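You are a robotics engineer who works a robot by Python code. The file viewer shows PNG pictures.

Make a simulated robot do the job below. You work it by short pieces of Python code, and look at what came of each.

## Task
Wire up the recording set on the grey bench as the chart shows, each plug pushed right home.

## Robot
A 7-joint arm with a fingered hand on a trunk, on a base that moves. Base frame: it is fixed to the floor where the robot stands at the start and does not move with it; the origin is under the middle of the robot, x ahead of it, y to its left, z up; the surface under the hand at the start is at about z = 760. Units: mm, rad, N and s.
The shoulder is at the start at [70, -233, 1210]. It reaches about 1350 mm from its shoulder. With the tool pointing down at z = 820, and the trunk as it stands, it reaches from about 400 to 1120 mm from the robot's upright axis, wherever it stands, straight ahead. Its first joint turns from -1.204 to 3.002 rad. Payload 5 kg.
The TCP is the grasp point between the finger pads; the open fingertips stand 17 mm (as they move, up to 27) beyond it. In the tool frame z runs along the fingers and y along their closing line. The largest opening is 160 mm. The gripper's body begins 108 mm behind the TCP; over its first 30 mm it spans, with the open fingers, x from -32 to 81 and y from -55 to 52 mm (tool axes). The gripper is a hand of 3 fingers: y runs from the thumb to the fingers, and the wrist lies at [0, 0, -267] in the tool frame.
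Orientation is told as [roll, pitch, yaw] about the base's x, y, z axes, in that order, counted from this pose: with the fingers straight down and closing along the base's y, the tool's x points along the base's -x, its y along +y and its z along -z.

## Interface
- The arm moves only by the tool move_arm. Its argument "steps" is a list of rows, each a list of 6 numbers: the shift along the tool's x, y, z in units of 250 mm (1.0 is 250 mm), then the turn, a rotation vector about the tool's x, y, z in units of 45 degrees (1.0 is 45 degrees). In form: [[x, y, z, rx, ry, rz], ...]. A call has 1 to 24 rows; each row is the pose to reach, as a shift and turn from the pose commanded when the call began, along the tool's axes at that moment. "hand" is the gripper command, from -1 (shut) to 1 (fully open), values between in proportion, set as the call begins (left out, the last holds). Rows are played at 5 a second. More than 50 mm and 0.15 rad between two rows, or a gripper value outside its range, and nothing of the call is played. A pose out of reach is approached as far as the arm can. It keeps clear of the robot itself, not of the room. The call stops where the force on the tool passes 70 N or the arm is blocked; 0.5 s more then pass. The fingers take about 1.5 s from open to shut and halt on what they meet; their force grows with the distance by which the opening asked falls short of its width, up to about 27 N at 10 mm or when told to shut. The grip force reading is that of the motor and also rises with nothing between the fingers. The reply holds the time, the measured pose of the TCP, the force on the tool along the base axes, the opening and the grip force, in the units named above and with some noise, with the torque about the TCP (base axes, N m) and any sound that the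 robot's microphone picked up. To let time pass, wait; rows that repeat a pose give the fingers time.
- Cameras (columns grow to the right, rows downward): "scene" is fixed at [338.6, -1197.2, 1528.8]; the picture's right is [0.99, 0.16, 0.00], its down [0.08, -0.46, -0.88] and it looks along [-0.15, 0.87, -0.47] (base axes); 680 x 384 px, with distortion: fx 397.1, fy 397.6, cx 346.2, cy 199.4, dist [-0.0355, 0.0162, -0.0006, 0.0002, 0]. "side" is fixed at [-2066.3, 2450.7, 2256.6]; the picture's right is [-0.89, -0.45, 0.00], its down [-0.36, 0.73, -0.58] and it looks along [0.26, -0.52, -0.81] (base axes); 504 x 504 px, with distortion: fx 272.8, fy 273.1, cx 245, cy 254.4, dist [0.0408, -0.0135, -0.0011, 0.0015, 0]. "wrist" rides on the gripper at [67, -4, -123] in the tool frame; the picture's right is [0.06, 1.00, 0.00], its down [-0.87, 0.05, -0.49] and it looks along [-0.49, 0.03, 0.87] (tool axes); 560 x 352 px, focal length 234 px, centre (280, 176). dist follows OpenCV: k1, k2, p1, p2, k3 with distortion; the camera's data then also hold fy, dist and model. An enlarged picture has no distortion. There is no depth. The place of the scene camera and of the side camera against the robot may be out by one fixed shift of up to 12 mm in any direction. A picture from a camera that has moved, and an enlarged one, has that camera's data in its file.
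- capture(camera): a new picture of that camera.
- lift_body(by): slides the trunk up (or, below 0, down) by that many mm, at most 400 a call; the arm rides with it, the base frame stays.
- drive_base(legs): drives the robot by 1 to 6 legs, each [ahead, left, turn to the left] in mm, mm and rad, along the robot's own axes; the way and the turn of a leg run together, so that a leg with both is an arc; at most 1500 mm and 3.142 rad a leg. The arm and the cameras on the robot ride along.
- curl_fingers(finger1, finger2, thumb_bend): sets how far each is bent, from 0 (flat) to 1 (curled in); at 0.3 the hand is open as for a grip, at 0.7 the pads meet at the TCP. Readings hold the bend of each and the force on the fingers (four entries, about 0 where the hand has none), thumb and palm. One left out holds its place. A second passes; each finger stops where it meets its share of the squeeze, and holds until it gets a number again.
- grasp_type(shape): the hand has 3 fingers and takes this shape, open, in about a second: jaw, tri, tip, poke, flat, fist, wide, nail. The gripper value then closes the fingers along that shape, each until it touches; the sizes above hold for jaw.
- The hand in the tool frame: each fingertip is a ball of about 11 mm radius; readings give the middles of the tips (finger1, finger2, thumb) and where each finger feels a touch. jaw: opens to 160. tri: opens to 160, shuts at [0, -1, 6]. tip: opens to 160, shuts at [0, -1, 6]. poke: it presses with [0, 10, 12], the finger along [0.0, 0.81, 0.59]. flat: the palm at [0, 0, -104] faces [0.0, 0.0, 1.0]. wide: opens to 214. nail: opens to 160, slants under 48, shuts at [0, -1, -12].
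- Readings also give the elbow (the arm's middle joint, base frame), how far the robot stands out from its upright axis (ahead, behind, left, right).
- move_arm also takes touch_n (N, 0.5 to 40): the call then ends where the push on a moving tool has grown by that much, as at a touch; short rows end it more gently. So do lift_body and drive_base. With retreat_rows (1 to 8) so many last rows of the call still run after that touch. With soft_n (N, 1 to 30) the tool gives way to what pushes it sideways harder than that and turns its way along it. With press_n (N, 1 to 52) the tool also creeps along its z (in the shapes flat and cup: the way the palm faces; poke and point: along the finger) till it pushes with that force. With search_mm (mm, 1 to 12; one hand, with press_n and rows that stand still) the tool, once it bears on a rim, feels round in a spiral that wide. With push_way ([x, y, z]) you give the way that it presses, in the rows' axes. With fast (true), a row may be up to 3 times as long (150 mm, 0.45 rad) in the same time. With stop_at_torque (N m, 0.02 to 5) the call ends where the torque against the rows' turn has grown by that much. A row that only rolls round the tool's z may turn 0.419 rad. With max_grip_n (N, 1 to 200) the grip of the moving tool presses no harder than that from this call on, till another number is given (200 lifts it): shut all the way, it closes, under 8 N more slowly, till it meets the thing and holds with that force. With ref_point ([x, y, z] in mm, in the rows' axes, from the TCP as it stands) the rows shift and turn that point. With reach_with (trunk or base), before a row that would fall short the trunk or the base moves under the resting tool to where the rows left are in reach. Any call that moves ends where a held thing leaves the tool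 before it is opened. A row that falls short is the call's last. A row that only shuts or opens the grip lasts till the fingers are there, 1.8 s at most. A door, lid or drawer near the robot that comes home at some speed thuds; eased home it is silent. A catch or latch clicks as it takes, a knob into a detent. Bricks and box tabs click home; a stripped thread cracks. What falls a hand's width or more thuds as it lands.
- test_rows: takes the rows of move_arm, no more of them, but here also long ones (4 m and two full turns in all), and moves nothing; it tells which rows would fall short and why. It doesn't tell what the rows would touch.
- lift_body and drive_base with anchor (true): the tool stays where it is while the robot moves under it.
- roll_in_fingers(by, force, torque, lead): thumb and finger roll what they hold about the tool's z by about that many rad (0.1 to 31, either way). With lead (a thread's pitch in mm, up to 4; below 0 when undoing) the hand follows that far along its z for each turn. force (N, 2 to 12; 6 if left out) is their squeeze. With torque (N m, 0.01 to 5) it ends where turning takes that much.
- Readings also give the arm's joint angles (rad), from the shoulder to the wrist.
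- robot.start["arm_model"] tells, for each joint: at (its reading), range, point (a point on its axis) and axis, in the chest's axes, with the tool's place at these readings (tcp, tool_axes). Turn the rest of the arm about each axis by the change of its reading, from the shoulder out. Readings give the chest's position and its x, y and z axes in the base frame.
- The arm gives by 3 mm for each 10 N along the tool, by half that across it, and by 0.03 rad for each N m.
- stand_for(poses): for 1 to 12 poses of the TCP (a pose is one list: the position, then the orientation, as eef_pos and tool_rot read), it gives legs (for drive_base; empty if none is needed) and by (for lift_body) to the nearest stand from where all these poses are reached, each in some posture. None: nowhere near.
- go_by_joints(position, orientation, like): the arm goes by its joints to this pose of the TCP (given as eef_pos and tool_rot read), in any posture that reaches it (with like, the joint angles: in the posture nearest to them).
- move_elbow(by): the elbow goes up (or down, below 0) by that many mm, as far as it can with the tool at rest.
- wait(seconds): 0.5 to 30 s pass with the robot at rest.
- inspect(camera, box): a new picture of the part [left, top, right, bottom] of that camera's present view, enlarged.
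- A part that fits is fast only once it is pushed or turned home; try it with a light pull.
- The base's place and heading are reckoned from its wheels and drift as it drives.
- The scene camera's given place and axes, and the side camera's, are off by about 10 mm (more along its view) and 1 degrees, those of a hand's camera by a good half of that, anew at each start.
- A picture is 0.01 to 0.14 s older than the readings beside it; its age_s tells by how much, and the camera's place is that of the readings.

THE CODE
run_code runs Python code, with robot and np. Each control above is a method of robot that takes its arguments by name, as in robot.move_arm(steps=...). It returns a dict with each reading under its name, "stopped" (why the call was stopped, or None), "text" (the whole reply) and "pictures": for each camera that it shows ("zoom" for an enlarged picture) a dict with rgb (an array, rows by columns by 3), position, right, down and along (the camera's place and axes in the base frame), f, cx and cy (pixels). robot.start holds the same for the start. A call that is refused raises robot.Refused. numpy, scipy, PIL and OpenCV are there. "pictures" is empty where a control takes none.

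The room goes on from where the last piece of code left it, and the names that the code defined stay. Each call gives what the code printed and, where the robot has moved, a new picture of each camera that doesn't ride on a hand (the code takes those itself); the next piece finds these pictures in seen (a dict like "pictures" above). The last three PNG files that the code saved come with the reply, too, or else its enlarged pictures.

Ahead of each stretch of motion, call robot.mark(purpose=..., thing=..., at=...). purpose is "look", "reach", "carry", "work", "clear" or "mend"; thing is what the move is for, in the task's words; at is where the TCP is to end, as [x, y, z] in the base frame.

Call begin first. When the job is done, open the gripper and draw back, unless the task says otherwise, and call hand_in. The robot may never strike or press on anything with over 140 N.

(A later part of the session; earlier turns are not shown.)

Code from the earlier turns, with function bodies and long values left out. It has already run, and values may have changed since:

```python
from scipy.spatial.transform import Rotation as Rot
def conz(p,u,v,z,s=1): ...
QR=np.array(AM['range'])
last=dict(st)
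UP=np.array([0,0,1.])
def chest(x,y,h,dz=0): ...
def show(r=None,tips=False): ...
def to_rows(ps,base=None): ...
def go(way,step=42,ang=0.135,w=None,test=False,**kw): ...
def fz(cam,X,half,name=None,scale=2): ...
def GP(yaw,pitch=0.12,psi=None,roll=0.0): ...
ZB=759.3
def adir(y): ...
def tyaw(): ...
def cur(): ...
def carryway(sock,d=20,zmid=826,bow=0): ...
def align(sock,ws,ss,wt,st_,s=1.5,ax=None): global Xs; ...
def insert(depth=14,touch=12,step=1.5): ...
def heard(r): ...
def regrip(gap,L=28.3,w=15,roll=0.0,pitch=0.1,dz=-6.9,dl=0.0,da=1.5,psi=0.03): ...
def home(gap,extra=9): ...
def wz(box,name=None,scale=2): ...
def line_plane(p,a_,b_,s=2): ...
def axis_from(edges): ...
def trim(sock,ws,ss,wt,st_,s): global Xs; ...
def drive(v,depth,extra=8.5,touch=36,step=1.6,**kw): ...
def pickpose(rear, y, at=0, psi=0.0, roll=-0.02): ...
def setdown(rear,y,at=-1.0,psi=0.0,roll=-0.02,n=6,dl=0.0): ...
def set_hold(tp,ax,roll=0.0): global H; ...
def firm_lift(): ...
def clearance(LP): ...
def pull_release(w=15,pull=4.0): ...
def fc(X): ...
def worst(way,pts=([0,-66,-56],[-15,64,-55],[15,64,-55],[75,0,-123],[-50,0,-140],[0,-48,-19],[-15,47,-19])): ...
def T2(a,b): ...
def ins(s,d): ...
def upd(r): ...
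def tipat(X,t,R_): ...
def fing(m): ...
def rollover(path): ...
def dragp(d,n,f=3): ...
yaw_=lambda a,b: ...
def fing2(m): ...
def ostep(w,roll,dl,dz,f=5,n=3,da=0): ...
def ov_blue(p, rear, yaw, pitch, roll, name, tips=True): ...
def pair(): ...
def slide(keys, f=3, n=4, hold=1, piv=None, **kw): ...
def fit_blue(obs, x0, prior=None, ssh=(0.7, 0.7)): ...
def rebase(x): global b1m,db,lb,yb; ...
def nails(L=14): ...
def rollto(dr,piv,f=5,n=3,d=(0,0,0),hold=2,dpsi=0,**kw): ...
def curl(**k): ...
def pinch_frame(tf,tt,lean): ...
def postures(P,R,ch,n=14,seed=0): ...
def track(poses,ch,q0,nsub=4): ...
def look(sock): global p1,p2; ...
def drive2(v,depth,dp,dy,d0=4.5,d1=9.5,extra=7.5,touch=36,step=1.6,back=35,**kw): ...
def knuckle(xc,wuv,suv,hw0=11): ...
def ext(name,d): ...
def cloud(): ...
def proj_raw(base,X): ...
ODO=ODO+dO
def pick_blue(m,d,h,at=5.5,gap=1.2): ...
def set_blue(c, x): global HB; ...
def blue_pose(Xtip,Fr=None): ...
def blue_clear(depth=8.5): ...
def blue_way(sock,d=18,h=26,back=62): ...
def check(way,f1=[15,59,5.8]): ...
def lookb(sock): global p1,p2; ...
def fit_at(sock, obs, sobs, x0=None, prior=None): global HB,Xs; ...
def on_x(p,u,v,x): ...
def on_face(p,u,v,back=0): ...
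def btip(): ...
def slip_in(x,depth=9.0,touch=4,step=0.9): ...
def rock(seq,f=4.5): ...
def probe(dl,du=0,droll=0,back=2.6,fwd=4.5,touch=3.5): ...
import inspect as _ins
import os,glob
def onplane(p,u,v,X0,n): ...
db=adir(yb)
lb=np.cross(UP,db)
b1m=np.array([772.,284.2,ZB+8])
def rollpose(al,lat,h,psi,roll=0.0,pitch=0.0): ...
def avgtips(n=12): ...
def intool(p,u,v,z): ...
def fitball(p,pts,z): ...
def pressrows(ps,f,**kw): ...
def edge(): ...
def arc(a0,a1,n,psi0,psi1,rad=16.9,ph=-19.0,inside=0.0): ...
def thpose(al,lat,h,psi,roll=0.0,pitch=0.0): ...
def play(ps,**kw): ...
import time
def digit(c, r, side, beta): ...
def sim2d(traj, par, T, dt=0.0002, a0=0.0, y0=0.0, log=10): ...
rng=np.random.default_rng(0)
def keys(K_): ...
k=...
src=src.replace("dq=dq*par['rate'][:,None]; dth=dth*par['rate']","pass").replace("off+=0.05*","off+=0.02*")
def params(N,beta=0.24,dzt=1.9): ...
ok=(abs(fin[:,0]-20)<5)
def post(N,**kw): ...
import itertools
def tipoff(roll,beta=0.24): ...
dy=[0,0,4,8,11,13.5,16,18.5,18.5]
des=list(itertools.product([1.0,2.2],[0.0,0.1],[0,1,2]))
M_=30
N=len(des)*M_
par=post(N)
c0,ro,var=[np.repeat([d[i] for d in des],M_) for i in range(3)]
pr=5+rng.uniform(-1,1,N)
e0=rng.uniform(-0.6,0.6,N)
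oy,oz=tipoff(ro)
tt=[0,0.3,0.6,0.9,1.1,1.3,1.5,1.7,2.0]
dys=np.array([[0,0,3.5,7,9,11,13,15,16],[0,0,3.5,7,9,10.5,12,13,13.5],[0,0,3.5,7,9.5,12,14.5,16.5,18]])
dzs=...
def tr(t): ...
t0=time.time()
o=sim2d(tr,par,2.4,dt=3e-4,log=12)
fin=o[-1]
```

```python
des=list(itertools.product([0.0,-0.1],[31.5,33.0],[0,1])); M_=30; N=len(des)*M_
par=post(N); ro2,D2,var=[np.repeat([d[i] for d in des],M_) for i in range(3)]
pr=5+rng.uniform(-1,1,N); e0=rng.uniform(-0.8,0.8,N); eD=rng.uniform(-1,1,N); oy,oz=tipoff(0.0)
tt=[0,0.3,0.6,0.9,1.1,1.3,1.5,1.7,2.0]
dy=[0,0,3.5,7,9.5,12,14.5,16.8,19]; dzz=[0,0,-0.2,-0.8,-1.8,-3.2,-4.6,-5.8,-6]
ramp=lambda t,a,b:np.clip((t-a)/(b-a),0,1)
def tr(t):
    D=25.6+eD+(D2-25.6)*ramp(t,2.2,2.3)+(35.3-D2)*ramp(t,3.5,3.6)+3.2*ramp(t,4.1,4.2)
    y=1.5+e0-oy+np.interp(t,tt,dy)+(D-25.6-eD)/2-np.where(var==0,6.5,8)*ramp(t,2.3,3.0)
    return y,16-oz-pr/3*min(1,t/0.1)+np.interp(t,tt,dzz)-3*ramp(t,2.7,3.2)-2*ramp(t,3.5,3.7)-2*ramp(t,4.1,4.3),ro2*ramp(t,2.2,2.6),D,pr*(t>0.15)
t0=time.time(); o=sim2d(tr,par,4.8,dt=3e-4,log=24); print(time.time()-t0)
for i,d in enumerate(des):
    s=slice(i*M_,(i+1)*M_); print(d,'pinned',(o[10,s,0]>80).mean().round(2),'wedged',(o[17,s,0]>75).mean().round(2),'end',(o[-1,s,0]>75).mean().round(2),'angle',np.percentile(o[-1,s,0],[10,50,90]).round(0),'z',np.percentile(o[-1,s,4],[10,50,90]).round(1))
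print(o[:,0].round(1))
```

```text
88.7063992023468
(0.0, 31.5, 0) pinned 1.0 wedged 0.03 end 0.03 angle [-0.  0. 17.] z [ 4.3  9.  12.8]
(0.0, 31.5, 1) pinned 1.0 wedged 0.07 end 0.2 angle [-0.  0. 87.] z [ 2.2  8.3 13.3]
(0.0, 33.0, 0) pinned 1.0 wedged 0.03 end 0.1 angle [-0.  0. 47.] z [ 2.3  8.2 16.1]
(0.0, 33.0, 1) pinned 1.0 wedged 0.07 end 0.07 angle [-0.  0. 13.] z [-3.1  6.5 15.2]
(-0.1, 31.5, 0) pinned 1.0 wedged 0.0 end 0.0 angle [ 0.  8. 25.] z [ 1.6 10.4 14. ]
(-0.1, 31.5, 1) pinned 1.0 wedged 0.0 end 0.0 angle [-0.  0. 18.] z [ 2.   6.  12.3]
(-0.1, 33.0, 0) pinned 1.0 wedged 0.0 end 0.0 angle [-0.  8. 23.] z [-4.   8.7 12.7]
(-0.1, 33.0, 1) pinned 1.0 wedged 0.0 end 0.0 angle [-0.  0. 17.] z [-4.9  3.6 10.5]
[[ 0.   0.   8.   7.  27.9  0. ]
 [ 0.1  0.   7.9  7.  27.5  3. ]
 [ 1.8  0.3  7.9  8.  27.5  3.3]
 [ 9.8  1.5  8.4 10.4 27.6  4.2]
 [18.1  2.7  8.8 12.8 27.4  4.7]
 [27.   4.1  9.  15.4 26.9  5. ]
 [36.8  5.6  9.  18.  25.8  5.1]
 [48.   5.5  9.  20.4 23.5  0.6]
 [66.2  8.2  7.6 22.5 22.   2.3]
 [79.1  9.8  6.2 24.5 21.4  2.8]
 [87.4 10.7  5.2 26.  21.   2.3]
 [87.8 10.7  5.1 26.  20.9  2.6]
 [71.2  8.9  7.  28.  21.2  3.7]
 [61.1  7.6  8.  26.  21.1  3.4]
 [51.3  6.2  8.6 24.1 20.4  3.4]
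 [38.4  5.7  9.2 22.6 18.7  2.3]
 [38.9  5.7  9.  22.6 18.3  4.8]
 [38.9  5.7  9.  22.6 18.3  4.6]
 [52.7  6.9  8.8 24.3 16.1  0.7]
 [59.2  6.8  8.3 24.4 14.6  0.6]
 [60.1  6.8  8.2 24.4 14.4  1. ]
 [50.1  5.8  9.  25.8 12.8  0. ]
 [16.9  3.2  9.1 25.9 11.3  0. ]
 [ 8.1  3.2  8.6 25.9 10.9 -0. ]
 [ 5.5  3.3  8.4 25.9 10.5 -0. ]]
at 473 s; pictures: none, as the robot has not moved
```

```python
def sim(traj,par,T,dt=6e-4,a0=0.0,y0=0.0,log=10):
    # complex 2D, all contacts in one array; traj(t)->(y,z of f2's ball,roll,centre distance,press)
    N=len(par['mb']); Z=np.zeros(N); th=Z-a0; q=(Z+y0)+1j*(5*np.abs(np.sin(th))+8*np.abs(np.cos(th)))
    cor=np.array([5+8j,-5+8j,-5-8j,5-8j])[:,None]; K=12.; MM=6e-5; II=MM*75; CD=0.007/dt
    rad=np.array([10.4,0.7,11.5,0.7])[:,None]; mu4=np.array([par['mp'],par['mn'],par['mp'],par['mn']])
    mu=np.vstack([np.tile(par['mb'],(4,1)),np.repeat(mu4,4,0),mu4]); st=np.zeros((24,N)); dz=Z.copy(); Fz=Z.copy(); off=Z+0j; dq=Z+0j; dth=Z.copy(); prev=None; out=[]; n=int(T/dt); up=np.ones((4,N))*1j
    for i in range(n+1):
        if i%5==0:
            a_=np.array([Z+v for v in traj(i*dt)]); b_=np.array([Z+v for v in traj((i+5)*dt)])
        y,z,roll,D,pr=a_+(b_-a_)*(i%5)/5
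        dz+=np.where(pr>0,par['g']*(Fz-pr),0)*dt; er=np.exp(1j*roll)
        c2=y+1j*(z+dz)+off; ct=c2+(-D+1j*par['dzt'])*er; eb=np.exp(1j*(par['beta']+par['db']*(D-25)))
        u2=-eb*er; n2=-1j*eb*er; ut=np.conj(eb)*er; nt=-1j*np.conj(eb)*er; s=11.5/10.4
        A=np.array([c2,c2+8.7*u2+9.4*n2,ct,ct+s*(8.7*ut+9.4*nt)]); U=np.array([-u2,-u2,-ut,-ut]); Ln=np.array([27,13,27,14])[:,None,None]
        cc=np.array([c2,c2,ct,ct]); v=0*cc if prev is None else cc-prev[0]; w=0 if prev is None else roll-prev[1]; prev=(cc,roll)
        e=np.exp(1j*th); C=q+cor*e
        d=C[None]-A[:,None]; d=d-np.clip((d*np.conj(U)[:,None]).real,0,Ln)*U[:,None]; L=np.abs(d)+1e-9
        l=(A-q)*np.conj(e); ox=np.abs(l.real)-5; oz=np.abs(l.imag)-8; fx=ox>oz
        nr=-np.where(fx,np.sign(l.real),1j*np.sign(l.imag))*e; pe=np.where(np.minimum(ox,oz)<0,rad-np.maximum(ox,oz),-1)
        X=np.vstack([C,np.tile(C,(4,1)),A+nr*rad]); Nr=np.vstack([up,(d/L).reshape(16,N),nr]); pen=np.vstack([-C.imag,(rad[:,None]-L).reshape(16,N),pe])
        Vo=np.vstack([0*C,np.repeat(v,4,0),v]); Vo[4:]+=1j*w*(X[4:]-np.vstack([np.repeat(cc,4,0),cc]))
        r=X-q; vl=(dq+1j*dth*r-Vo)*np.conj(Nr)
        fn=np.where(pen>0,np.maximum(K*pen-CD*vl.real,0),0); lim=mu*fn; st=np.clip(st-K*vl.imag,-lim,lim); f=(fn+1j*np.clip(st-CD*vl.imag,-lim,lim))*Nr
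        Fh=-f[4:].sum(0); F=f.sum(0)-1j*par['W']-par['drag']*np.tanh(dq.real/dt/2); M=(np.conj(r)*f).imag.sum(0)-par['k']*th
        dq=dq*(1-3*dt)+F/MM*dt*dt; dth=(dth+M/II*dt*dt)/(1+par['k']*par['tau']*dt/II); q=q+dq; th=th+dth
        fb=np.maximum(0,-np.minimum(A[1].imag,A[3].imag)+0.7)*K; Fz=Fh.imag+fb
        off+=0.03*(Fh.real/6+1j*Fz/3-off)
        if i%(n//log)==0: out.append(np.stack([np.degrees(-th),q.real,q.imag,c2.real,c2.imag,Fz,Fh.real],-1))
    return np.array(out)
def post(N,beta=0.24,dzt=1.9,db=0.0):
    p=params(N,beta=beta,dzt=dzt); p['mb']=rng.uniform(0.48,0.66,N); p['mn']=rng.uniform(0.25,0.65,N); p['k']=np.minimum(p['W']*8*np.exp(rng.uniform(1.5,2.7,N))/1.57,6); p['db']=np.zeros(N)+db; return p
def tipoff(b): return -(8.7*np.cos(b)-9.4*np.sin(b)), -(8.7*np.sin(b)+9.4*np.cos(b)+0.7)
# single-finger roll with an open gap: shape (nail / jaw), first roll of the hand, gap, lateral travel
des=list(itertools.product([0.24,0.5],[0.1,0.3],[33.,36.],[18.,21.])); M_=16; N=len(des)*M_
be,r0,D0,Ly=[np.repeat([d[i] for d in des],M_) for i in range(4)]
par=post(N,beta=be,dzt=np.where(be<0.3,1.9,1.0)); pr=5+rng.uniform(-1,1,N); e0=rng.uniform(-0.8,0.8,N); eD=rng.uniform(-1,1,N)
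tt=[0,0.3,0.6,0.9,1.1,1.3,1.5,1.7,2.0,2.3]; fy=[0,0,3.5/21,7/21,9.5/21,12/21,14.5/21,17/21,20/21,1]; dzz=[0,0,-0.2,-0.8,-1.8,-3.2,-5,-7,-9.5,-11]
def tr(t):
    ro=r0*(1-ramp(t,1.4,2.3)); oy,oz=tipoff(be+r0)
    return 1.5+e0-oy+np.interp(t,tt,fy)*Ly+2*(r0-ro)*0,16-oz-pr/3*min(1,t/0.1)+np.interp(t,tt,dzz),ro,D0+eD,pr*(t>0.15)
t0=time.time(); o=sim(tr,par,3.0,log=15); print(time.time()-t0)
for i,d in enumerate(des):
    s=slice(i*M_,(i+1)*M_); print(d,'max',np.percentile(o[:,s,0].max(0),[10,50,90]).round(0),'end',(o[-1,s,0]>75).mean().round(2),np.percentile(o[-1,s,0],[10,50,90]).round(0),'z',np.percentile(o[-1,s,4],[10,50,90]).round(1))
```

```text
5.9058122634887695
(0.24, 0.1, 33.0, 18.0) max [41. 47. 60.] end 0.0 [12. 20. 56.] z [12.8 15.4 17.6]
(0.24, 0.1, 33.0, 21.0) max [42. 56. 62.] end 0.0 [10. 20. 53.] z [12.4 16.2 18. ]
(0.24, 0.1, 36.0, 18.0) max [45. 58. 81.] end 0.12 [ 0. 19. 72.] z [11.6 13.4 17. ]
(0.24, 0.1, 36.0, 21.0) max [42. 53. 76.] end 0.12 [ 2. 20. 55.] z [11.5 14.2 16.8]
(0.24, 0.3, 33.0, 18.0) max [73. 87. 91.] end 0.88 [73. 87. 91.] z [15.3 15.8 16.2]
(0.24, 0.3, 33.0, 21.0) max [67. 90. 91.] end 0.88 [67. 90. 91.] z [15.  15.4 15.9]
(0.24, 0.3, 36.0, 18.0) max [90. 91. 91.] end 0.94 [88. 91. 91.] z [12.2 14.5 15.3]
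(0.24, 0.3, 36.0, 21.0) max [46. 90. 95.] end 0.69 [ 0. 90. 94.] z [11.5 11.8 14.2]
(0.5, 0.1, 33.0, 18.0) max [67. 90. 91.] end 0.81 [19. 90. 91.] z [15.3 17.1 17.5]
(0.5, 0.1, 33.0, 21.0) max [91. 91. 92.] end 1.0 [91. 91. 92.] z [15.5 16.1 16.8]
(0.5, 0.1, 36.0, 18.0) max [76. 91. 91.] end 0.81 [23. 91. 91.] z [14.7 16.1 17.2]
(0.5, 0.1, 36.0, 21.0) max [90. 91. 91.] end 0.81 [71. 91. 91.] z [13.1 14.4 16.9]
(0.5, 0.3, 33.0, 18.0) max [57. 60. 90.] end 0.19 [13. 59. 90.] z [17.3 23.4 24.2]
(0.5, 0.3, 33.0, 21.0) max [79. 91. 91.] end 0.88 [66. 91. 91.] z [16.  16.7 17.1]
(0.5, 0.3, 36.0, 18.0) max [58. 60. 77.] end 0.12 [57. 59. 76.] z [20.3 23.4 23.8]
(0.5, 0.3, 36.0, 21.0) max [90. 91. 91.] end 1.0 [90. 91. 91.] z [15.9 16.6 17.1]
at 473 s; pictures: none, as the robot has not moved
```

```python
TK=np.array([0.3,0.7,1.1,1.5,1.9,2.3])
def evalx(Xd,M_=28,seed=0,log=14,more=False):
    global rng
    rng=np.random.default_rng(seed); nd=len(Xd); p=post(M_); p['g']=rng.uniform(0.2,2.5,M_); p['beta']=rng.uniform(0.17,0.3,M_); p['mp']=rng.uniform(0.65,1.4,M_); p['mn']=rng.uniform(0.22,0.65,M_); p['dzt']=rng.uniform(0.8,2.6,M_)
    er=[rng.uniform(-1,1,M_) for _ in range(4)]
    par={k_:np.tile(v,nd) for k_,v in p.items()}; X=np.repeat(Xd,M_,0); e=[np.tile(v,nd) for v in er]
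    c0,D0,pr=X[:,0],X[:,1],X[:,2]+e[0]; Y=np.c_[0*c0,X[:,3:8]]; Zz=np.c_[0*c0,X[:,8:13]]; Ro=np.c_[X[:,13],X[:,13],X[:,13],X[:,14],X[:,15],0*c0]
    oy,oz=tipoff(par['beta']+Ro[:,0])
    def tr(t):
        w=np.array([np.interp(t,TK,np.eye(6)[i]) for i in range(6)]); s2=ramp(t,3.0,3.15)*more
        return c0+0.9*e[1]-oy+Y@w*(1+0.04*e[3])+1.7*s2,16-oz-pr/3*min(1,t/0.1)+Zz@w-3*more*ramp(t,3.0,3.4),Ro@w,D0+1.2*e[2]+3.4*s2,pr*(t>0.15)
    o=sim(tr,par,4.0 if more else 2.8,log=log); a=o[-1,:,0]
    sc=np.exp(-((a-90)/9)**2)-0.02*np.maximum(0,o[:,:,5].max(0)-9)
    return sc.reshape(nd,M_).mean(1),o,par
mu_=np.array([1.5,35,5, 4.5,9,14,17.5,19, -0.3,-1.8,-5,-8.5,-11, 0.3,0.27,0.13]); sd=np.array([0.8,1.0,0.8, 0.5,1,1.2,1.5,1.5, 0.3,0.6,1,1.2,1.2, 0.03,0.04,0.06])
t0=time.time()
for it in range(5):
    r_=np.random.default_rng(100+it); Xd=mu_+sd*r_.standard_normal((28,16)); Xd[0]=mu_; Xd[:,13:]=np.minimum(Xd[:,13:],0.36)
    sc,o,par=evalx(Xd,seed=it); i=np.argsort(-sc)[:7]; print(it,round(sc[0],2),sc[i].round(2),round(time.time()-t0)); mu_=0.3*mu_+0.7*Xd[i].mean(0); sd=0.6*sd+0.4*Xd[i].std(0)
print(mu_.round(2))
```

```text
0 0.72 [0.77 0.76 0.72 0.72 0.7  0.68 0.65] 10
1 0.57 [0.67 0.66 0.57 0.56 0.55 0.53 0.53] 23
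2 0.57 [0.78 0.71 0.7  0.68 0.68 0.64 0.61] 38
3 0.75 [0.85 0.82 0.81 0.81 0.78 0.76 0.76] 48
4 0.78 [0.85 0.82 0.82 0.81 0.81 0.79 0.79] 63
[  1.63  35.28   5.7    4.32   9.32  14.3   17.9   17.93  -0.15  -1.88  -5.62  -9.14 -11.76   0.34   0.31   0.21]
at 473 s; pictures: none, as the robot has not moved
```

```python
sc,o,par=evalx(mu_[None],M_=300,seed=9); a=o[-1,:,0]; print(sc,np.histogram(a,bins=[-20,10,40,60,75,84,96,130])[0])
bad=a<75
for k_ in ['mb','mn','mp','W','k','g','beta','dzt']: print(k_,par[k_][bad].mean().round(2),par[k_][~bad].mean().round(2))
np.set_printoptions(linewidth=160,suppress=True)
print(np.median(o[:,~bad],1).round(1))
for j in np.where(bad)[0][:8]: print(o[3:,j,0].round(0),o[-1,j,4].round(1),[par[k_][j].round(2) for k_ in ['mb','mn','mp','k','g']])
```

```text
[0.8] [ 36   0  16   7   1 240   0]
mb 0.54 0.58
mn 0.34 0.45
mp 1.0 1.02
W 0.08 0.09
k 3.18 3.89
g 1.42 1.33
beta 0.21 0.24
dzt 1.78 1.75
[[ 0.   0.   8.   3.7 29.3  0.   0. ]
 [ 0.3  0.   7.8  3.7 28.8  4.4  0.3]
 [ 2.9  0.5  7.8  4.7 28.6  5.  -0.9]
 [11.1  1.7  8.3  6.9 28.7  5.6 -0.3]
 [20.3  3.   8.7  9.4 28.5  6.2  0.6]
 [30.5  4.6  8.9 12.1 27.9  6.2  1.7]
 [41.1  6.2  8.8 14.8 26.7  6.3  3. ]
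 [56.3  6.8  8.1 17.2 24.4  5.2  2.5]
 [65.4  7.3  7.4 19.3 22.4  5.1  2.7]
 [81.6  6.6  5.9 21.  19.2  3.9  0.4]
 [88.5  6.4  5.  21.8 17.   3.4  1. ]
 [90.   5.7  4.8 22.  15.6  3.7  2.1]
 [90.2  5.3  4.8 22.  14.9  4.5  2.5]
 [90.2  5.3  4.8 22.1 14.9  5.   2.5]
 [90.3  5.3  4.8 22.  14.8  5.1  2.6]]
[12. 20. 30. 41. 22.  7.  4.  2.  0.  0.  0.  0.] 11.7 [np.float64(0.55), np.float64(0.23), np.float64(1.35), np.float64(6.0), np.float64(2.44)]
[11. 21. 31. 41. 28. 14.  8.  4.  3.  3.  2.  2.] 11.8 [np.float64(0.54), np.float64(0.26), np.float64(0.81), np.float64(5.95), np.float64(0.59)]
[11. 21. 31. 42. 35. 39. 42. 45. 51. 54. 54. 54.] 15.0 [np.float64(0.54), np.float64(0.22), np.float64(1.35), np.float64(1.95), np.float64(1.03)]
[11. 20. 30. 40. 32. 14.  6.  2.  1.  1.  1.  1.] 11.2 [np.float64(0.53), np.float64(0.26), np.float64(1.38), np.float64(1.86), np.float64(1.5)]
[ 9. 18. 28. 38. 32. 44. 47. 51. 57. 60. 60. 60.] 14.4 [np.float64(0.49), np.float64(0.23), np.float64(0.99), np.float64(1.22), np.float64(0.59)]
[11. 21. 31. 42. 54. 55. 58. 61. 67. 70. 70. 70.] 15.2 [np.float64(0.5), np.float64(0.55), np.float64(0.87), np.float64(1.12), np.float64(2.4)]
[11. 20. 31. 59. 38. 41. 43. 47. 52. 55. 55. 55.] 14.2 [np.float64(0.52), np.float64(0.58), np.float64(1.33), np.float64(1.41), np.float64(1.25)]
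[11. 21. 31. 51. 10.  0.  0. -0. -0.  0.  0.  0.] 13.1 [np.float64(0.51), np.float64(0.27), np.float64(0.75), np.float64(2.77), np.float64(0.21)]
at 473 s; pictures: none, as the robot has not moved
```

```python
b1m=b1m+(-1.0)*db+17*lb; yb=np.radians(19.3); db=adir(yb); lb=np.cross(UP,db); b1m[2]=ZB+9.1
F2=np.array([-15.3,15.3,-11.7]); BZ=ZB+1.1
def fpose(al,lat,h,roll,psi=12.0,pitch=0.0):
    R=GP(yb,pitch,psi=np.radians(psi),roll=roll); X=b1m+al*db+lat*lb; X[2]=BZ+h; return tipat(X,F2,R)
def ftips():
    fing2(np.array([b1m[0],b1m[1],BZ]))
ftips()
way=[fpose(19,20,29,0.05,3),fpose(12,11,33.5,0.2,8),fpose(6.5,4,33.5,0.34,12)]
for P_,R_ in way: print([np.round(P_+R_@np.array(t),0) for t in [(0,-59,-55),(0,-43,-19),(-47,0,-140)]])
robot.mark(purpose='reach',thing='blue plug for the CAMERA socket',at=list(fpose(6.5,4,29,0.34)[0]))
go(way,step=7,ang=0.08,w=10.8,touch_n=6); ftips()
p1=wz([220,110,370,225],'w1.png')
p2=fz('scene',b1m+15*db+[0,0,14],18,'s1.png')
```

```text
tips (along,left,h) [array([-7.93, 26.25, 21.37]), array([22.37, 24.57, 21.38]), array([  7.29, -11.33,  23.66])] touch []
[array([793., 249., 829.]), array([787., 266., 794.]), array([816., 318., 917.])]
[array([798., 235., 821.]), array([788., 256., 789.]), array([819., 292., 918.])]
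[array([801., 225., 809.]), array([789., 250., 781.]), array([821., 270., 912.])]
t 475.3 pos [765.6, 284.0, 778.1] rot [0.17, -0.025, 0.457] F [0.2, 1.0, 0.7] T [0.04, -0.03, 0.0] w 11.7 grip 0.1 stop None
   q [1.599, 0.661, -2.491, 0.365, -1.297, 0.983, -0.686] tips [[14.9, 15.9, -11.5], [-14.9, 16.8, -12.7], [1.0, -18.2, -12.8]] ff [0.0, 0.0, 0.0, 0.0, 0.0, 0.0]
tips (along,left,h) [array([-16.78,   9.83,  32.11]), array([12.68, 14.05, 34.2 ]), array([  1.16, -22.08,  27.91])] touch []
at 475 s; pictures: scene, side, w1.png, s1.png
```

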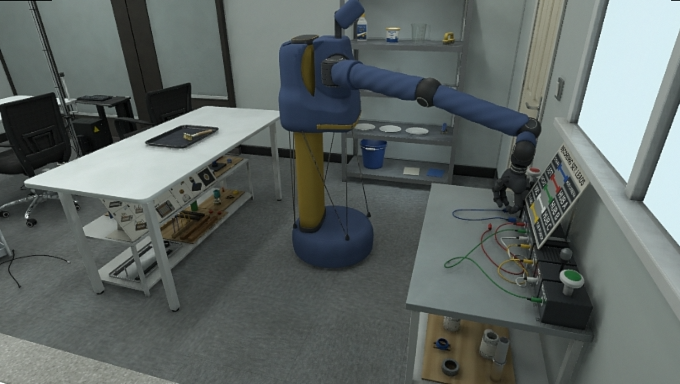

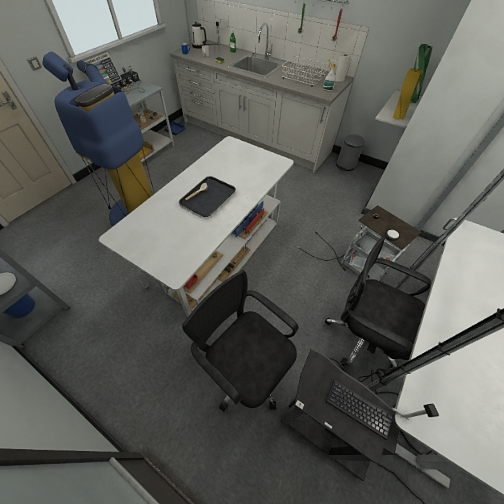

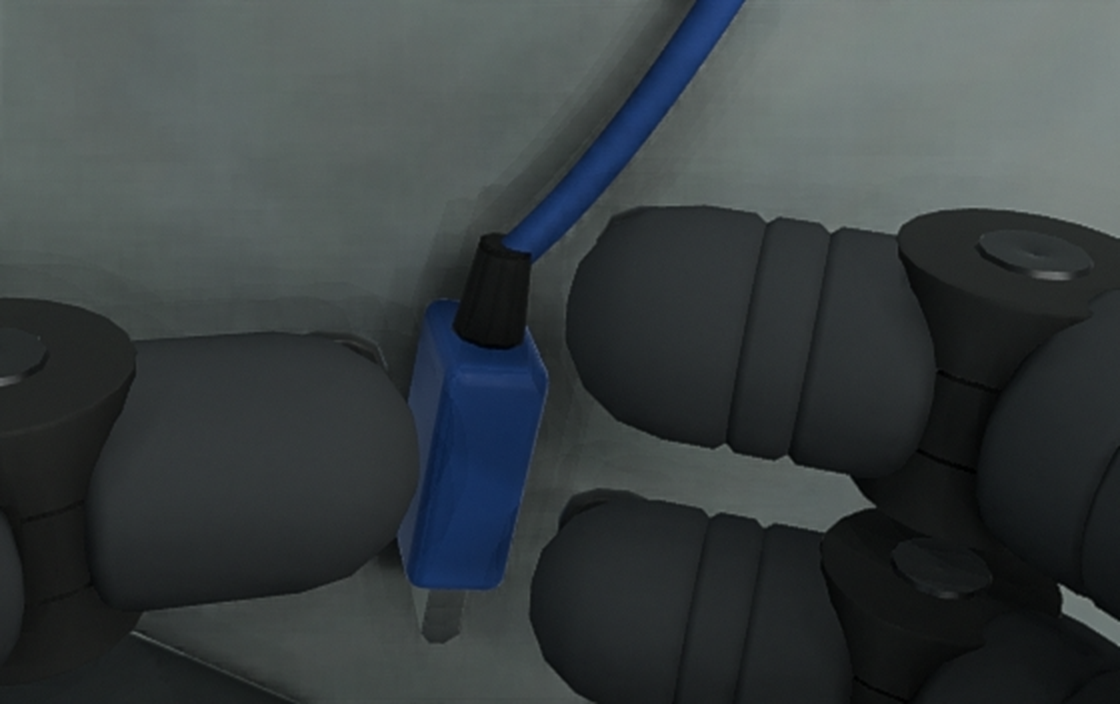

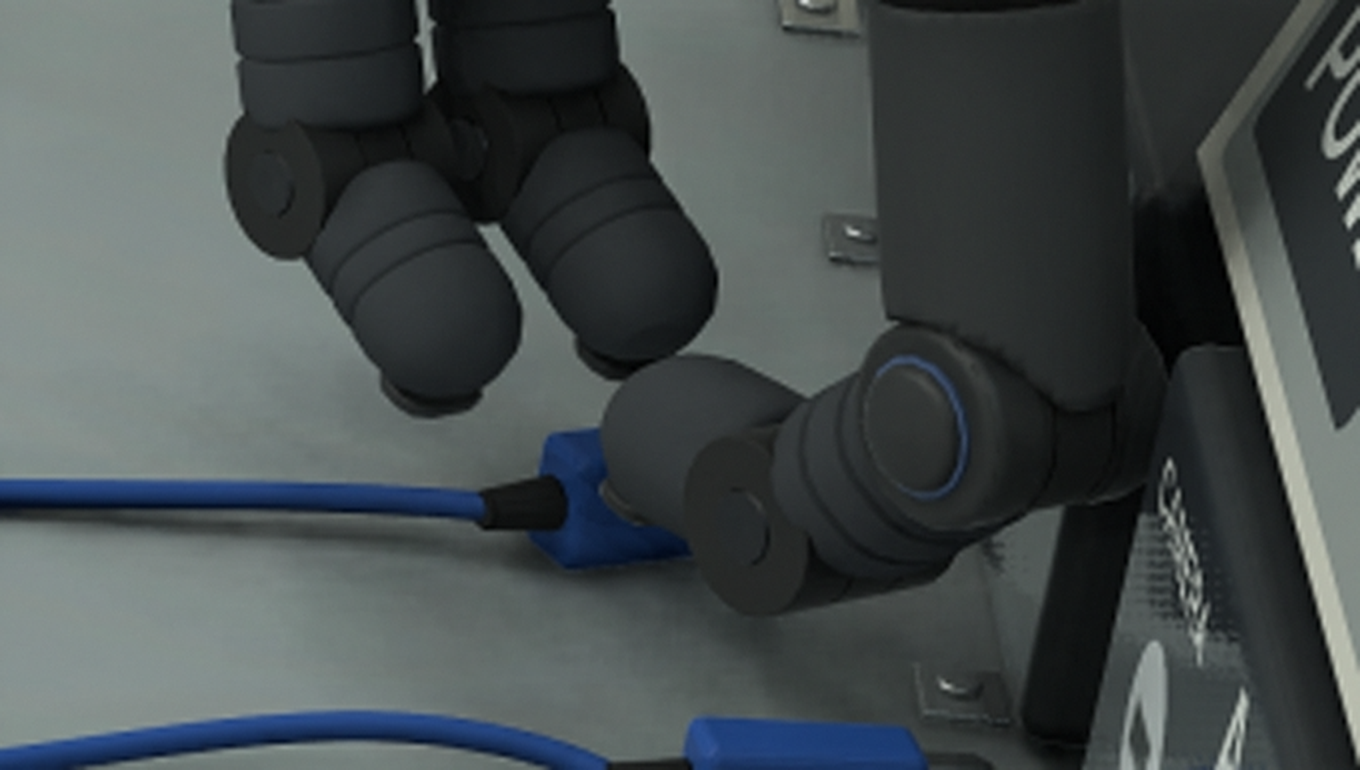

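```python
print(last['text'])
print(robot.test_rows(steps=to_rows([fpose(6.5,4,33.5,0.34,12),fpose(6.5,4,29,0.34,12),fpose(6.5,18,23,0.29,12),fpose(6.5,22,15,0,12)]))['text'])
for j in robot.start['arm_model']['joints'] if 'joints' in robot.start['arm_model'] else []: print(j['range'])
```

```text
t: 475.3
eef_pos: [765.6, 284.0, 778.1]
tool_rot: [0.17, -0.025, 0.457]
wrist_force: [0.2, 1.0, 0.7]
ft_torque: [0.04, -0.03, 0.0]
width: 11.7
gripper_force: 0.1
shape: nail
bend: [0.72, 0.72, 0.58]
finger forces: [0.0, 0.0, 0.0, 0.0, 0.0, 0.0]
fingertips: [[14.9, 15.9, -11.5], [-14.9, 16.8, -12.7], [1.0, -18.2, -12.8]]
joint angles: [1.599, 0.661, -2.491, 0.365, -1.297, 0.983, -0.686]
elbow: [425.0, 510.2, 1197.6]
out of reach, approached as far as the arm can: row 4 (row 4: joint 3 at its end (1 is at the shoulder); short by 3.0 mm and 0.052 rad)
joints allow a turn about the tool's z of: [3.665, -2.443]
trunk travel left (down, up): [-603.0, 337.0]
robot x, y, heading: [-105.3, 1071.9, 0.001]
stands out: [961.0, 280.0, 280.0, 890.0]
chest position: [-95.4, 1062.7, 1212.0]
chest axes: [[1.0, 0.0, -0.0053], [0.0, 1.0, 0.0057], [0.0053, -0.0057, 1.0]]
would fall short: row 1, 2, 3 (row 1: joint 3 at its end (1 is at the shoulder); short by 9.0 mm and 0.175 rad; another posture of the arm reaches the last pose; with reach_with the robot looks for a place from which the rows are in reach)
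fingertips at the last pose, as now bent (base frame): [[737.0, 294.0, 775.0], [762.0, 309.0, 775.0], [767.0, 272.0, 776.0]]
at 475 s; pictures: scene, side
```

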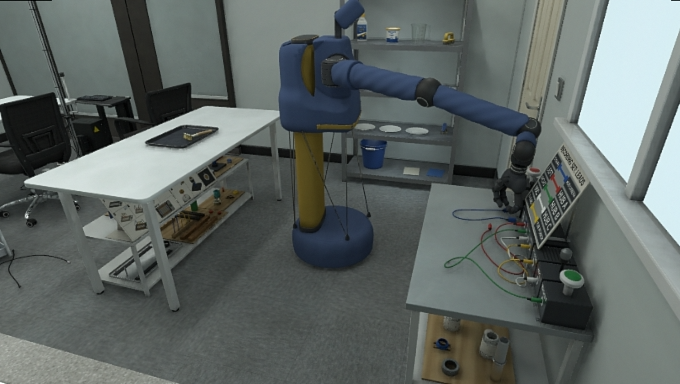

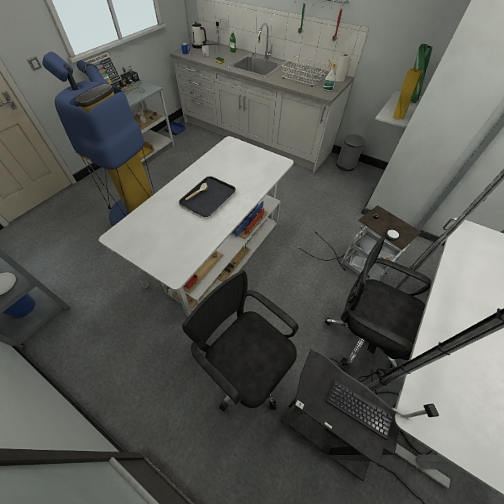

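```python
print(QR.T)
P,R=cur(); q0=np.array(last['joint angles'])
def up(X,yaw,pitch=0,roll=0): return (np.array(X,float),GP(yaw,pitch,psi=0,roll=roll))
job=[fpose(6.5,4,29,0.36),fpose(6.5,22,15,0),up([790,305,800],0.1,0.12),up([765,215,780],0.2,0,0.36),up([775,182,800],0.1,0.14),up([690,162,765],1.75),up([740,300,830],0.8),up([808,440,800],-0.13,0.12)]
job=[(a-ODO,b) for a,b in job]
for dx,dy,dz in [(0,-100,0),(0,-170,0),(0,-250,0),(70,-70,0),(100,-120,0),(0,0,-200),(120,0,0)]:
    # anchored drive first
    q=q0.copy()
    for s in (0.25,0.5,0.75,1):
        ms,q=track([(P-ODO,R)],chest(-105.3+dx*s,1071.9+dy*s,0,dz*s),q)
    ch=chest(-105.3+dx,1071.9+dy,0,dz); ms,q1=track([(P-ODO,R)]+job,ch,q,nsub=3); print((dx,dy,dz),q.round(2),ms)
```

```text
[[-1.15 -0.4  -2.57  0.03 -1.47 -2.01 -3.  ]
 [ 2.97  2.57  2.57  2.51  1.47  2.01  3.  ]]
(0, -100, 0) [ 1.72  0.8  -2.29  0.83 -1.22  0.65 -0.39] [0.24, 0.0, 0.29, 0.34, -20.0, 0.34, 0.27, 0.23, 0.35]
(0, -170, 0) [ 1.76  0.82 -2.25  1.02 -1.19  0.56 -0.23] [0.28, 0.23, 0.3, 0.35, 0.1, 0.35, 0.27, 0.24, 0.35]
(0, -250, 0) [ 1.78  0.81 -2.21  1.18 -1.16  0.49 -0.07] [0.31, 0.3, 0.31, 0.36, 0.27, 0.35, 0.28, 0.26, 0.36]
(70, -70, 0) [ 1.79  0.96 -2.27  1.04 -1.22  0.53 -0.37] [0.24, 0.17, 0.28, 0.32, -3.0, 0.32, 0.25, 0.21, 0.33]
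(100, -120, 0) [ 1.84  1.04 -2.25  1.26 -1.21  0.44 -0.24] [0.26, 0.23, 0.28, 0.32, 0.2, 0.31, 0.23, 0.2, 0.33]
(0, 0, -200) [ 1.91  0.71 -2.57  0.53 -1.47  0.92 -0.74] [-19.0, -55.0, 0.08, 0.14, -76.0, -9.0, 0.0, 0.02, 0.18]
(120, 0, 0) [ 1.81  1.04 -2.29  1.01 -1.25  0.53 -0.49] [0.21, 0.12, 0.26, 0.3, -14.0, 0.31, 0.23, 0.17, 0.31]
at 475 s; pictures: none, as the robot has not moved
```

```python
P,R=cur()
robot.mark(purpose='reach',thing='blue plug for the CAMERA socket (base closer)',at=list(P+[-12,0,12]))
go([(P+[-12,0,12],R)],step=12)
pa=wz([150,60,430,300],'a.png'); pa0=cur()
r=upd(robot.drive_base(legs=[[0,-250,0]],anchor=True)); print(r['text'])
pb=wz([150,60,430,300],'b.png'); print(cur()[0]-pa0[0],Rot.from_matrix(cur()[1]@pa0[1].T).as_rotvec())
p2=fz('scene',b1m+15*db+[0,0,14],18,'s1.png')
```

```text
t 476.1 pos [752.9, 284.7, 790.7] rot [0.166, -0.023, 0.457] F [-0.4, 0.0, -0.1] T [-0.02, -0.01, -0.02] w 11.7 grip 0.1 stop None
   q [1.662, 0.742, -2.379, 0.513, -1.311, 0.819, -0.656] tips [[14.9, 15.9, -11.5], [-14.9, 16.8, -12.7], [1.0, -18.2, -12.8]] ff [0.0, 0.1, 0.1, 0.0, 0.0, 0.1]
t: 481.6
eef_pos: [750.1, 288.7, 791.2]
tool_rot: [0.17, -0.026, 0.455]
wrist_force: [1.1, -0.1, 0.1]
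ft_torque: [-0.01, -0.01, -0.02]
width: 11.7
gripper_force: 0.0
shape: nail
bend: [0.72, 0.72, 0.58]
finger forces: [0.0, 0.0, 0.0, 0.0, 0.0, 0.0]
fingertips: [[14.9, 15.9, -11.5], [-14.9, 16.8, -12.7], [1.0, -18.2, -12.8]]
joint angles: [1.737, 0.88, -2.037, 1.241, -1.271, 0.372, -0.086]
elbow: [346.8, 180.0, 1263.8]
trunk travel left (down, up): [-606.0, 334.0]
robot x, y, heading: [-101.3, 821.7, -0.005]
stands out: [923.0, 280.0, 280.0, 743.0]
chest position: [-95.2, 818.5, 1216.3]
chest axes: [[1.0, -0.0024, -0.0048], [0.0024, 1.0, 0.0054], [0.0047, -0.0054, 1.0]]
[-3.57  4.17 -0.73] [ 0. -0. -0.]
at 482 s; pictures: scene, side, a.png, b.png, s1.png
```

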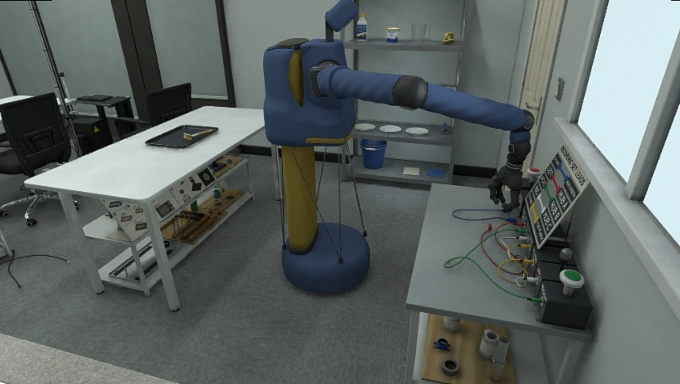

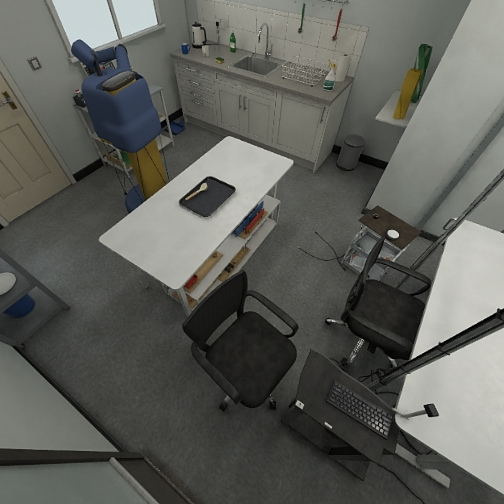

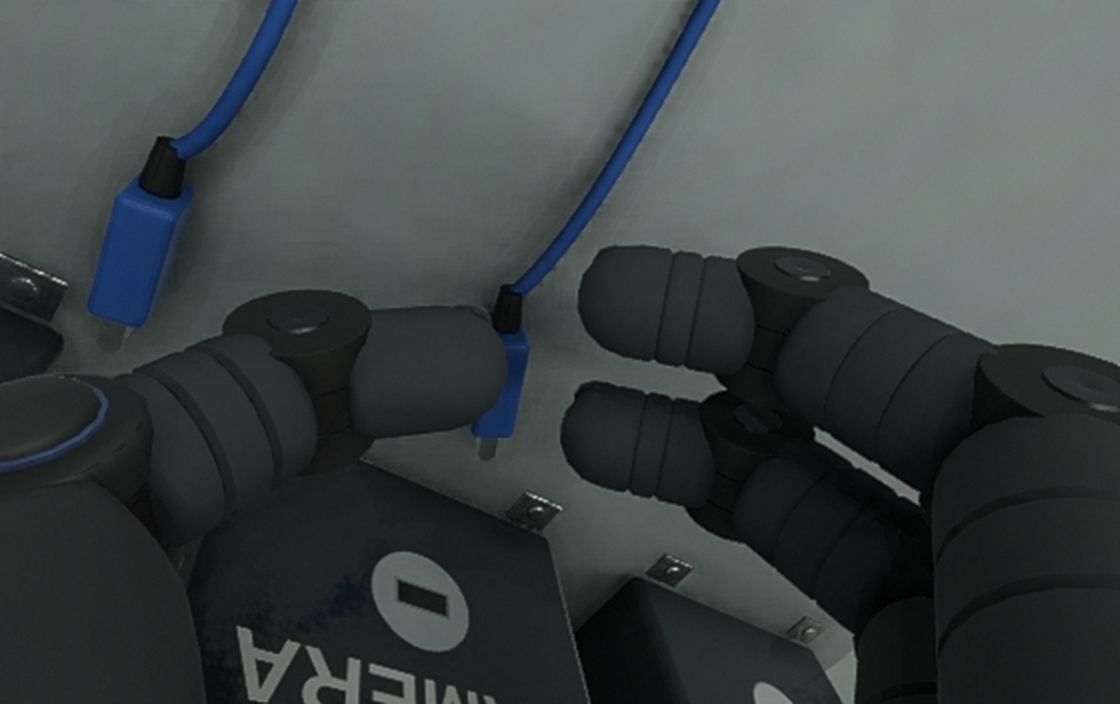

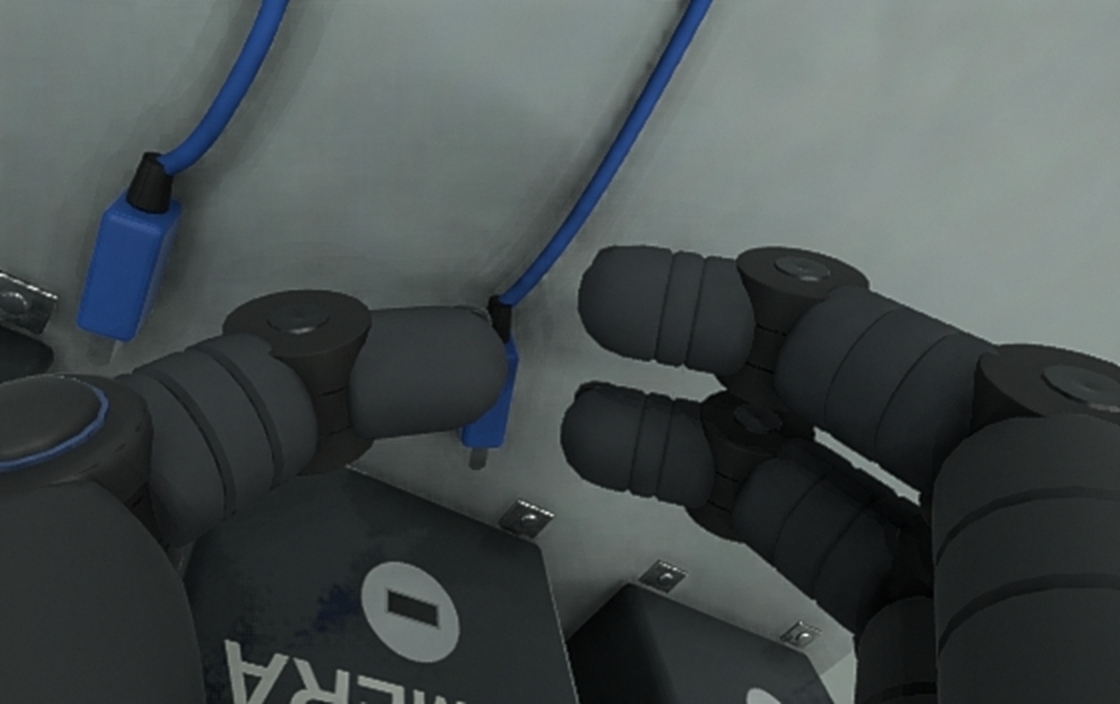

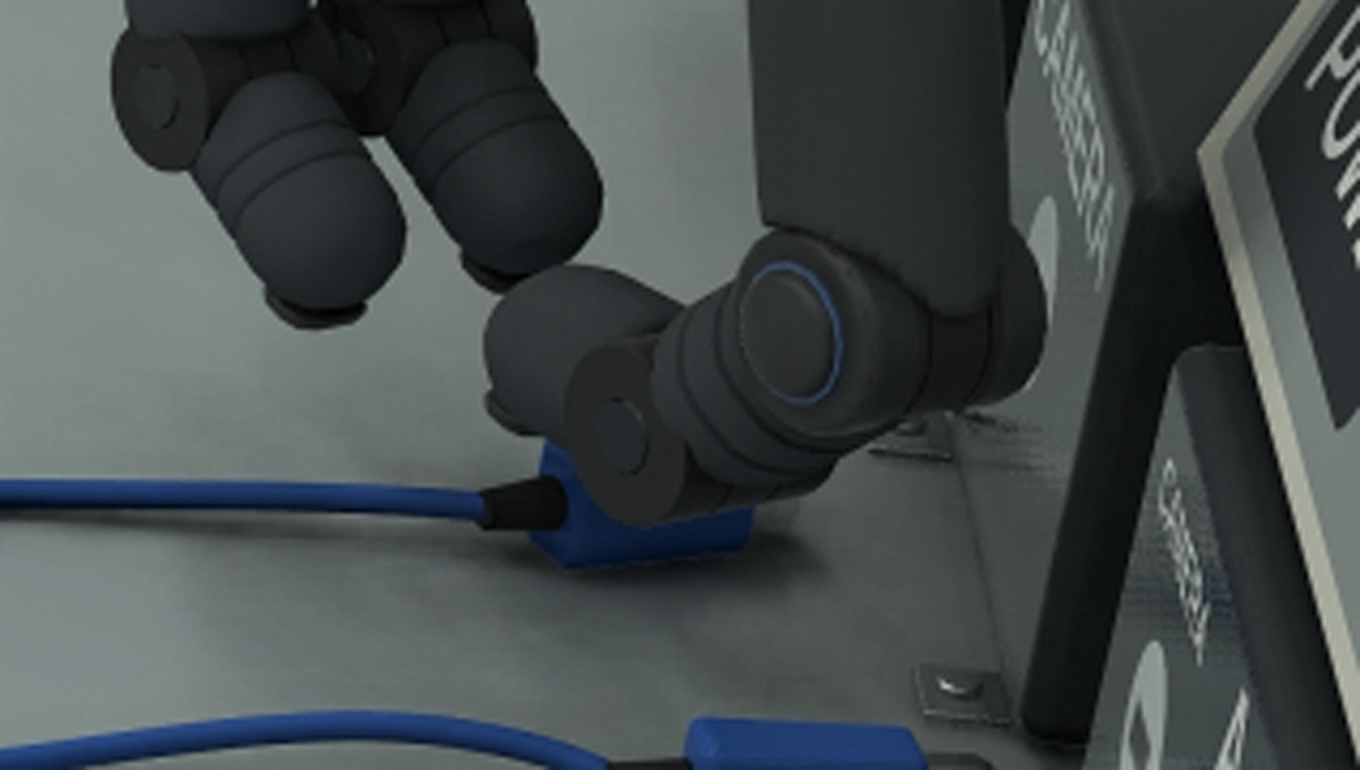

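```python
d=[]
for (a,b,z) in [((420,601),(410,612),801.5),((536,512),(528,519),ZB+3),((165,143),(153,159),ZB+9),((673,570),(665,576),ZB+3),((510,290),(500,301),ZB+9)]:
    A_,B_=conz(pa,*a,z,2),conz(pb,*b,z,2); d.append(A_-B_); print(A_.round(1),(A_-B_).round(1))
dd=np.median(d,0); dd[2]=0; ODO=ODO+dd; last['P']=last['P']+dd; print(ODO)
way=[fpose(3,10,38,0.27,10),fpose(6.5,4,33.5,0.34,12)]
go(way,step=9,ang=0.08); ftips(); print([l for l in last['text'].split('\n') if 'reach' in l])
p1=wz([220,110,370,225],'w1.png')
p2=fz('scene',b1m+15*db+[0,0,14],18,'s1.png')
```

```text
[826.5 305.  801.5] [ 0.1 -3.   0. ]
[822.9 343.1 762.3] [ 0.5 -2.8  0. ]
[759.3 220.5 768.3] [ 0.1 -3.3  0. ]
[829.6 401.9 762.3] [ 0.2 -2.6  0. ]
[758.2 296.7 768.3] [ 0.3 -3.2  0. ]
[ 2.16 10.93  0.8 ]
t 482.7 pos [762.1, 282.0, 776.0] rot [0.324, -0.07, 0.529] F [-8.4, 8.5, 0.7] T [-0.38, -0.31, -0.28] w 11.0 grip 0.1 stop None
   q [1.681, 0.82, -2.056, 1.033, -1.286, 0.592, -0.319] tips [[14.9, 15.9, -11.5], [-14.9, 16.8, -12.7], [-0.3, -15.2, -13.5]] ff [0.0, 0.0, 0.0, 0.0, 10.3, 0.1]
tips (along,left,h) [array([-22.59,   1.83,  31.04]), array([ 6.4 ,  7.97, 34.55]), array([ -1.39, -24.72,  24.13])] touch [None, None, array([ 15.13, -95.58,  46.49])]
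[]
at 483 s; pictures: scene, side, w1.png, s1.png
```

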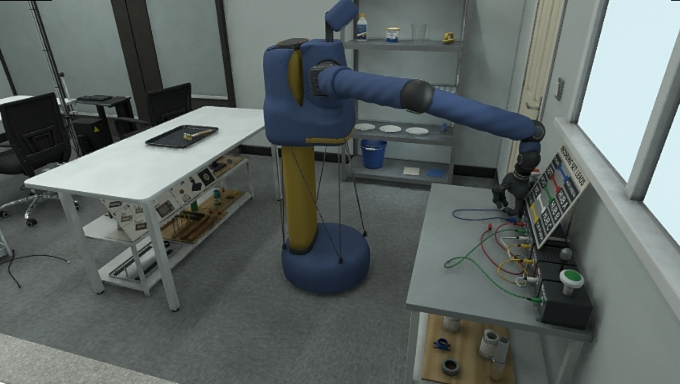

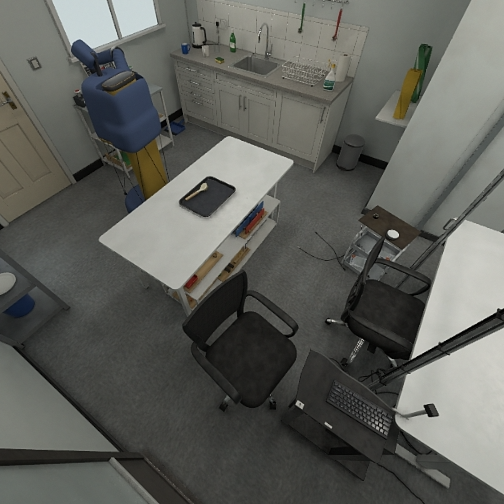

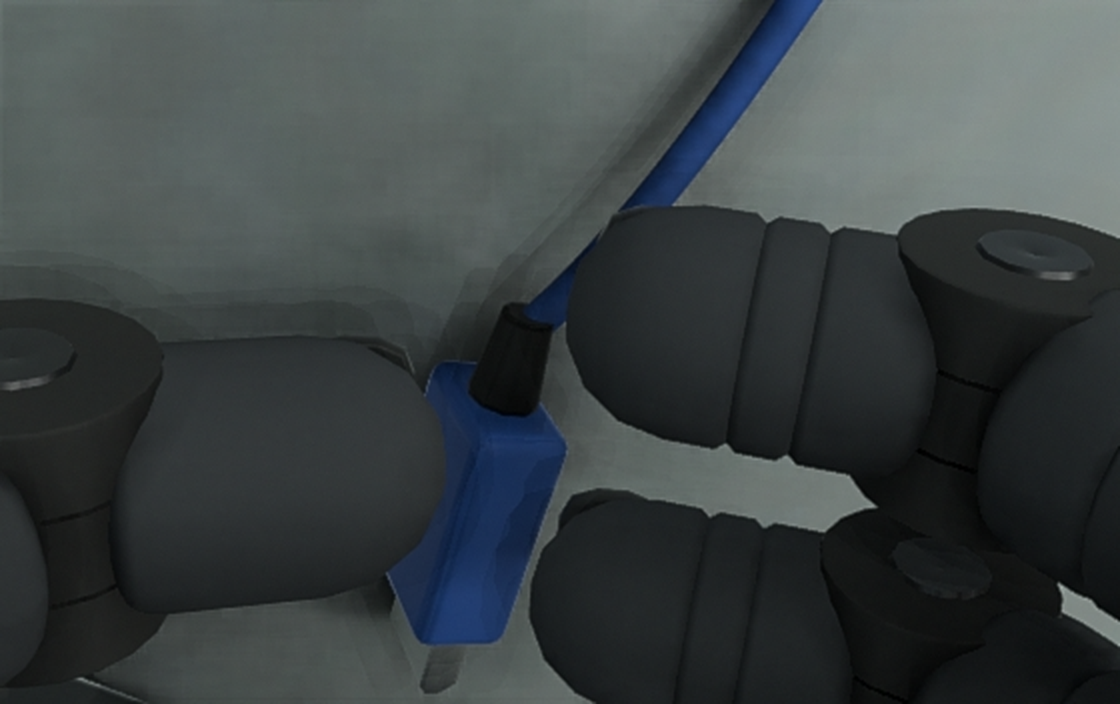

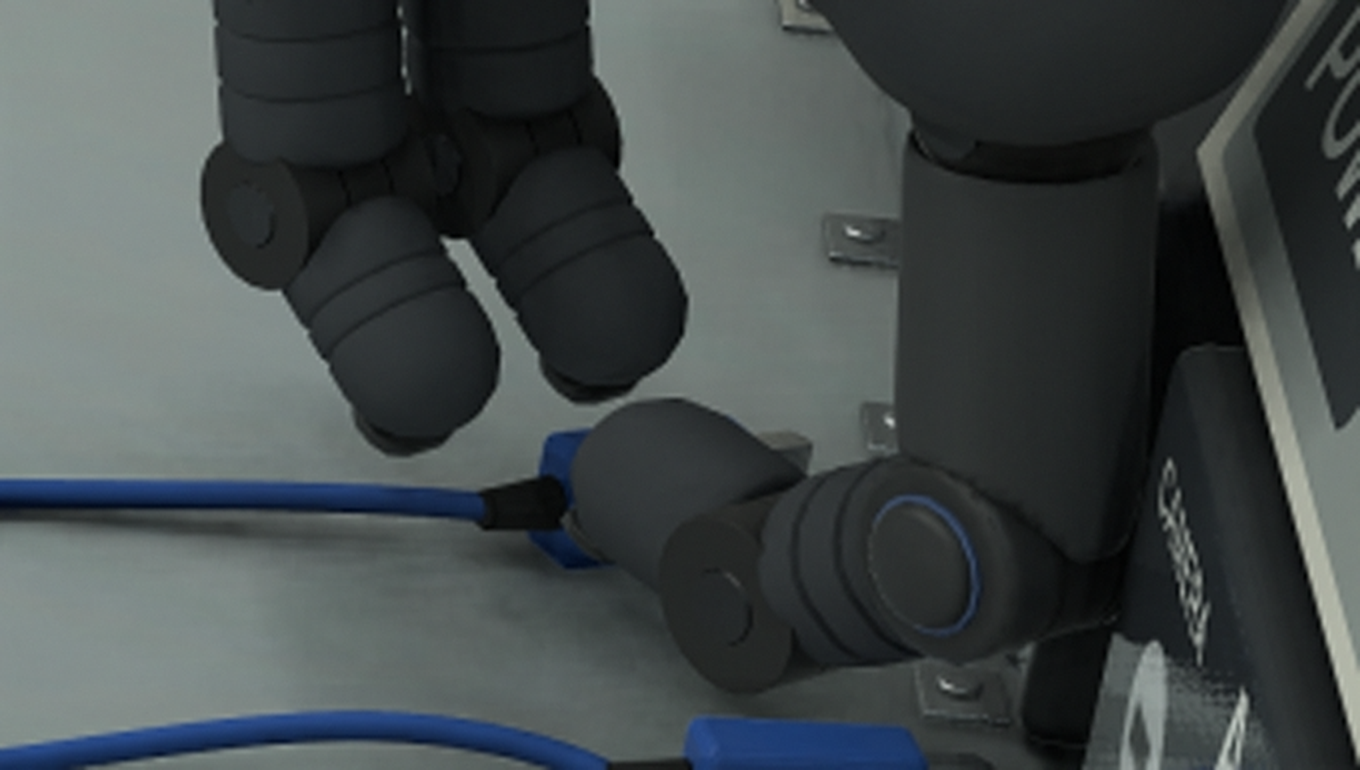

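```python
P,R=cur(); print('touch in tool',last['touch'])
ps=[fpose(6.5,4,33.5,0.34,7),fpose(6.5,4,33.2,0.34,2)]
upd(robot.move_arm(steps=to_rows(ps,base=way[-1]))); show(); ftips()
p1=wz([220,110,370,225],'w1.png')
p2=fz('scene',b1m+15*db+[0,0,14],18,'s1.png')
```

```text
touch in tool [None, None, [-4.5, -77.1, -57.6]]
t 484.2 pos [760.8, 279.1, 776.4] rot [0.34, -0.016, 0.374] F [-0.3, -0.2, 0.1] T [-0.01, 0.0, 0.01] w 11.3 grip 0.1 stop None
   q [1.696, 0.819, -2.093, 1.037, -1.269, 0.623, -0.148] tips [[14.9, 15.9, -11.5], [-14.9, 16.8, -12.7], [0.4, -18.4, -12.8]] ff [0.0, 0.0, 0.1, 0.1, 0.0, 0.0]
tips (along,left,h) [array([-23.07,   1.91,  32.28]), array([ 6.67,  3.46, 34.17]), array([ -7.2 , -30.29,  22.27])] touch []
at 484 s; pictures: scene, side, w1.png, s1.png
```

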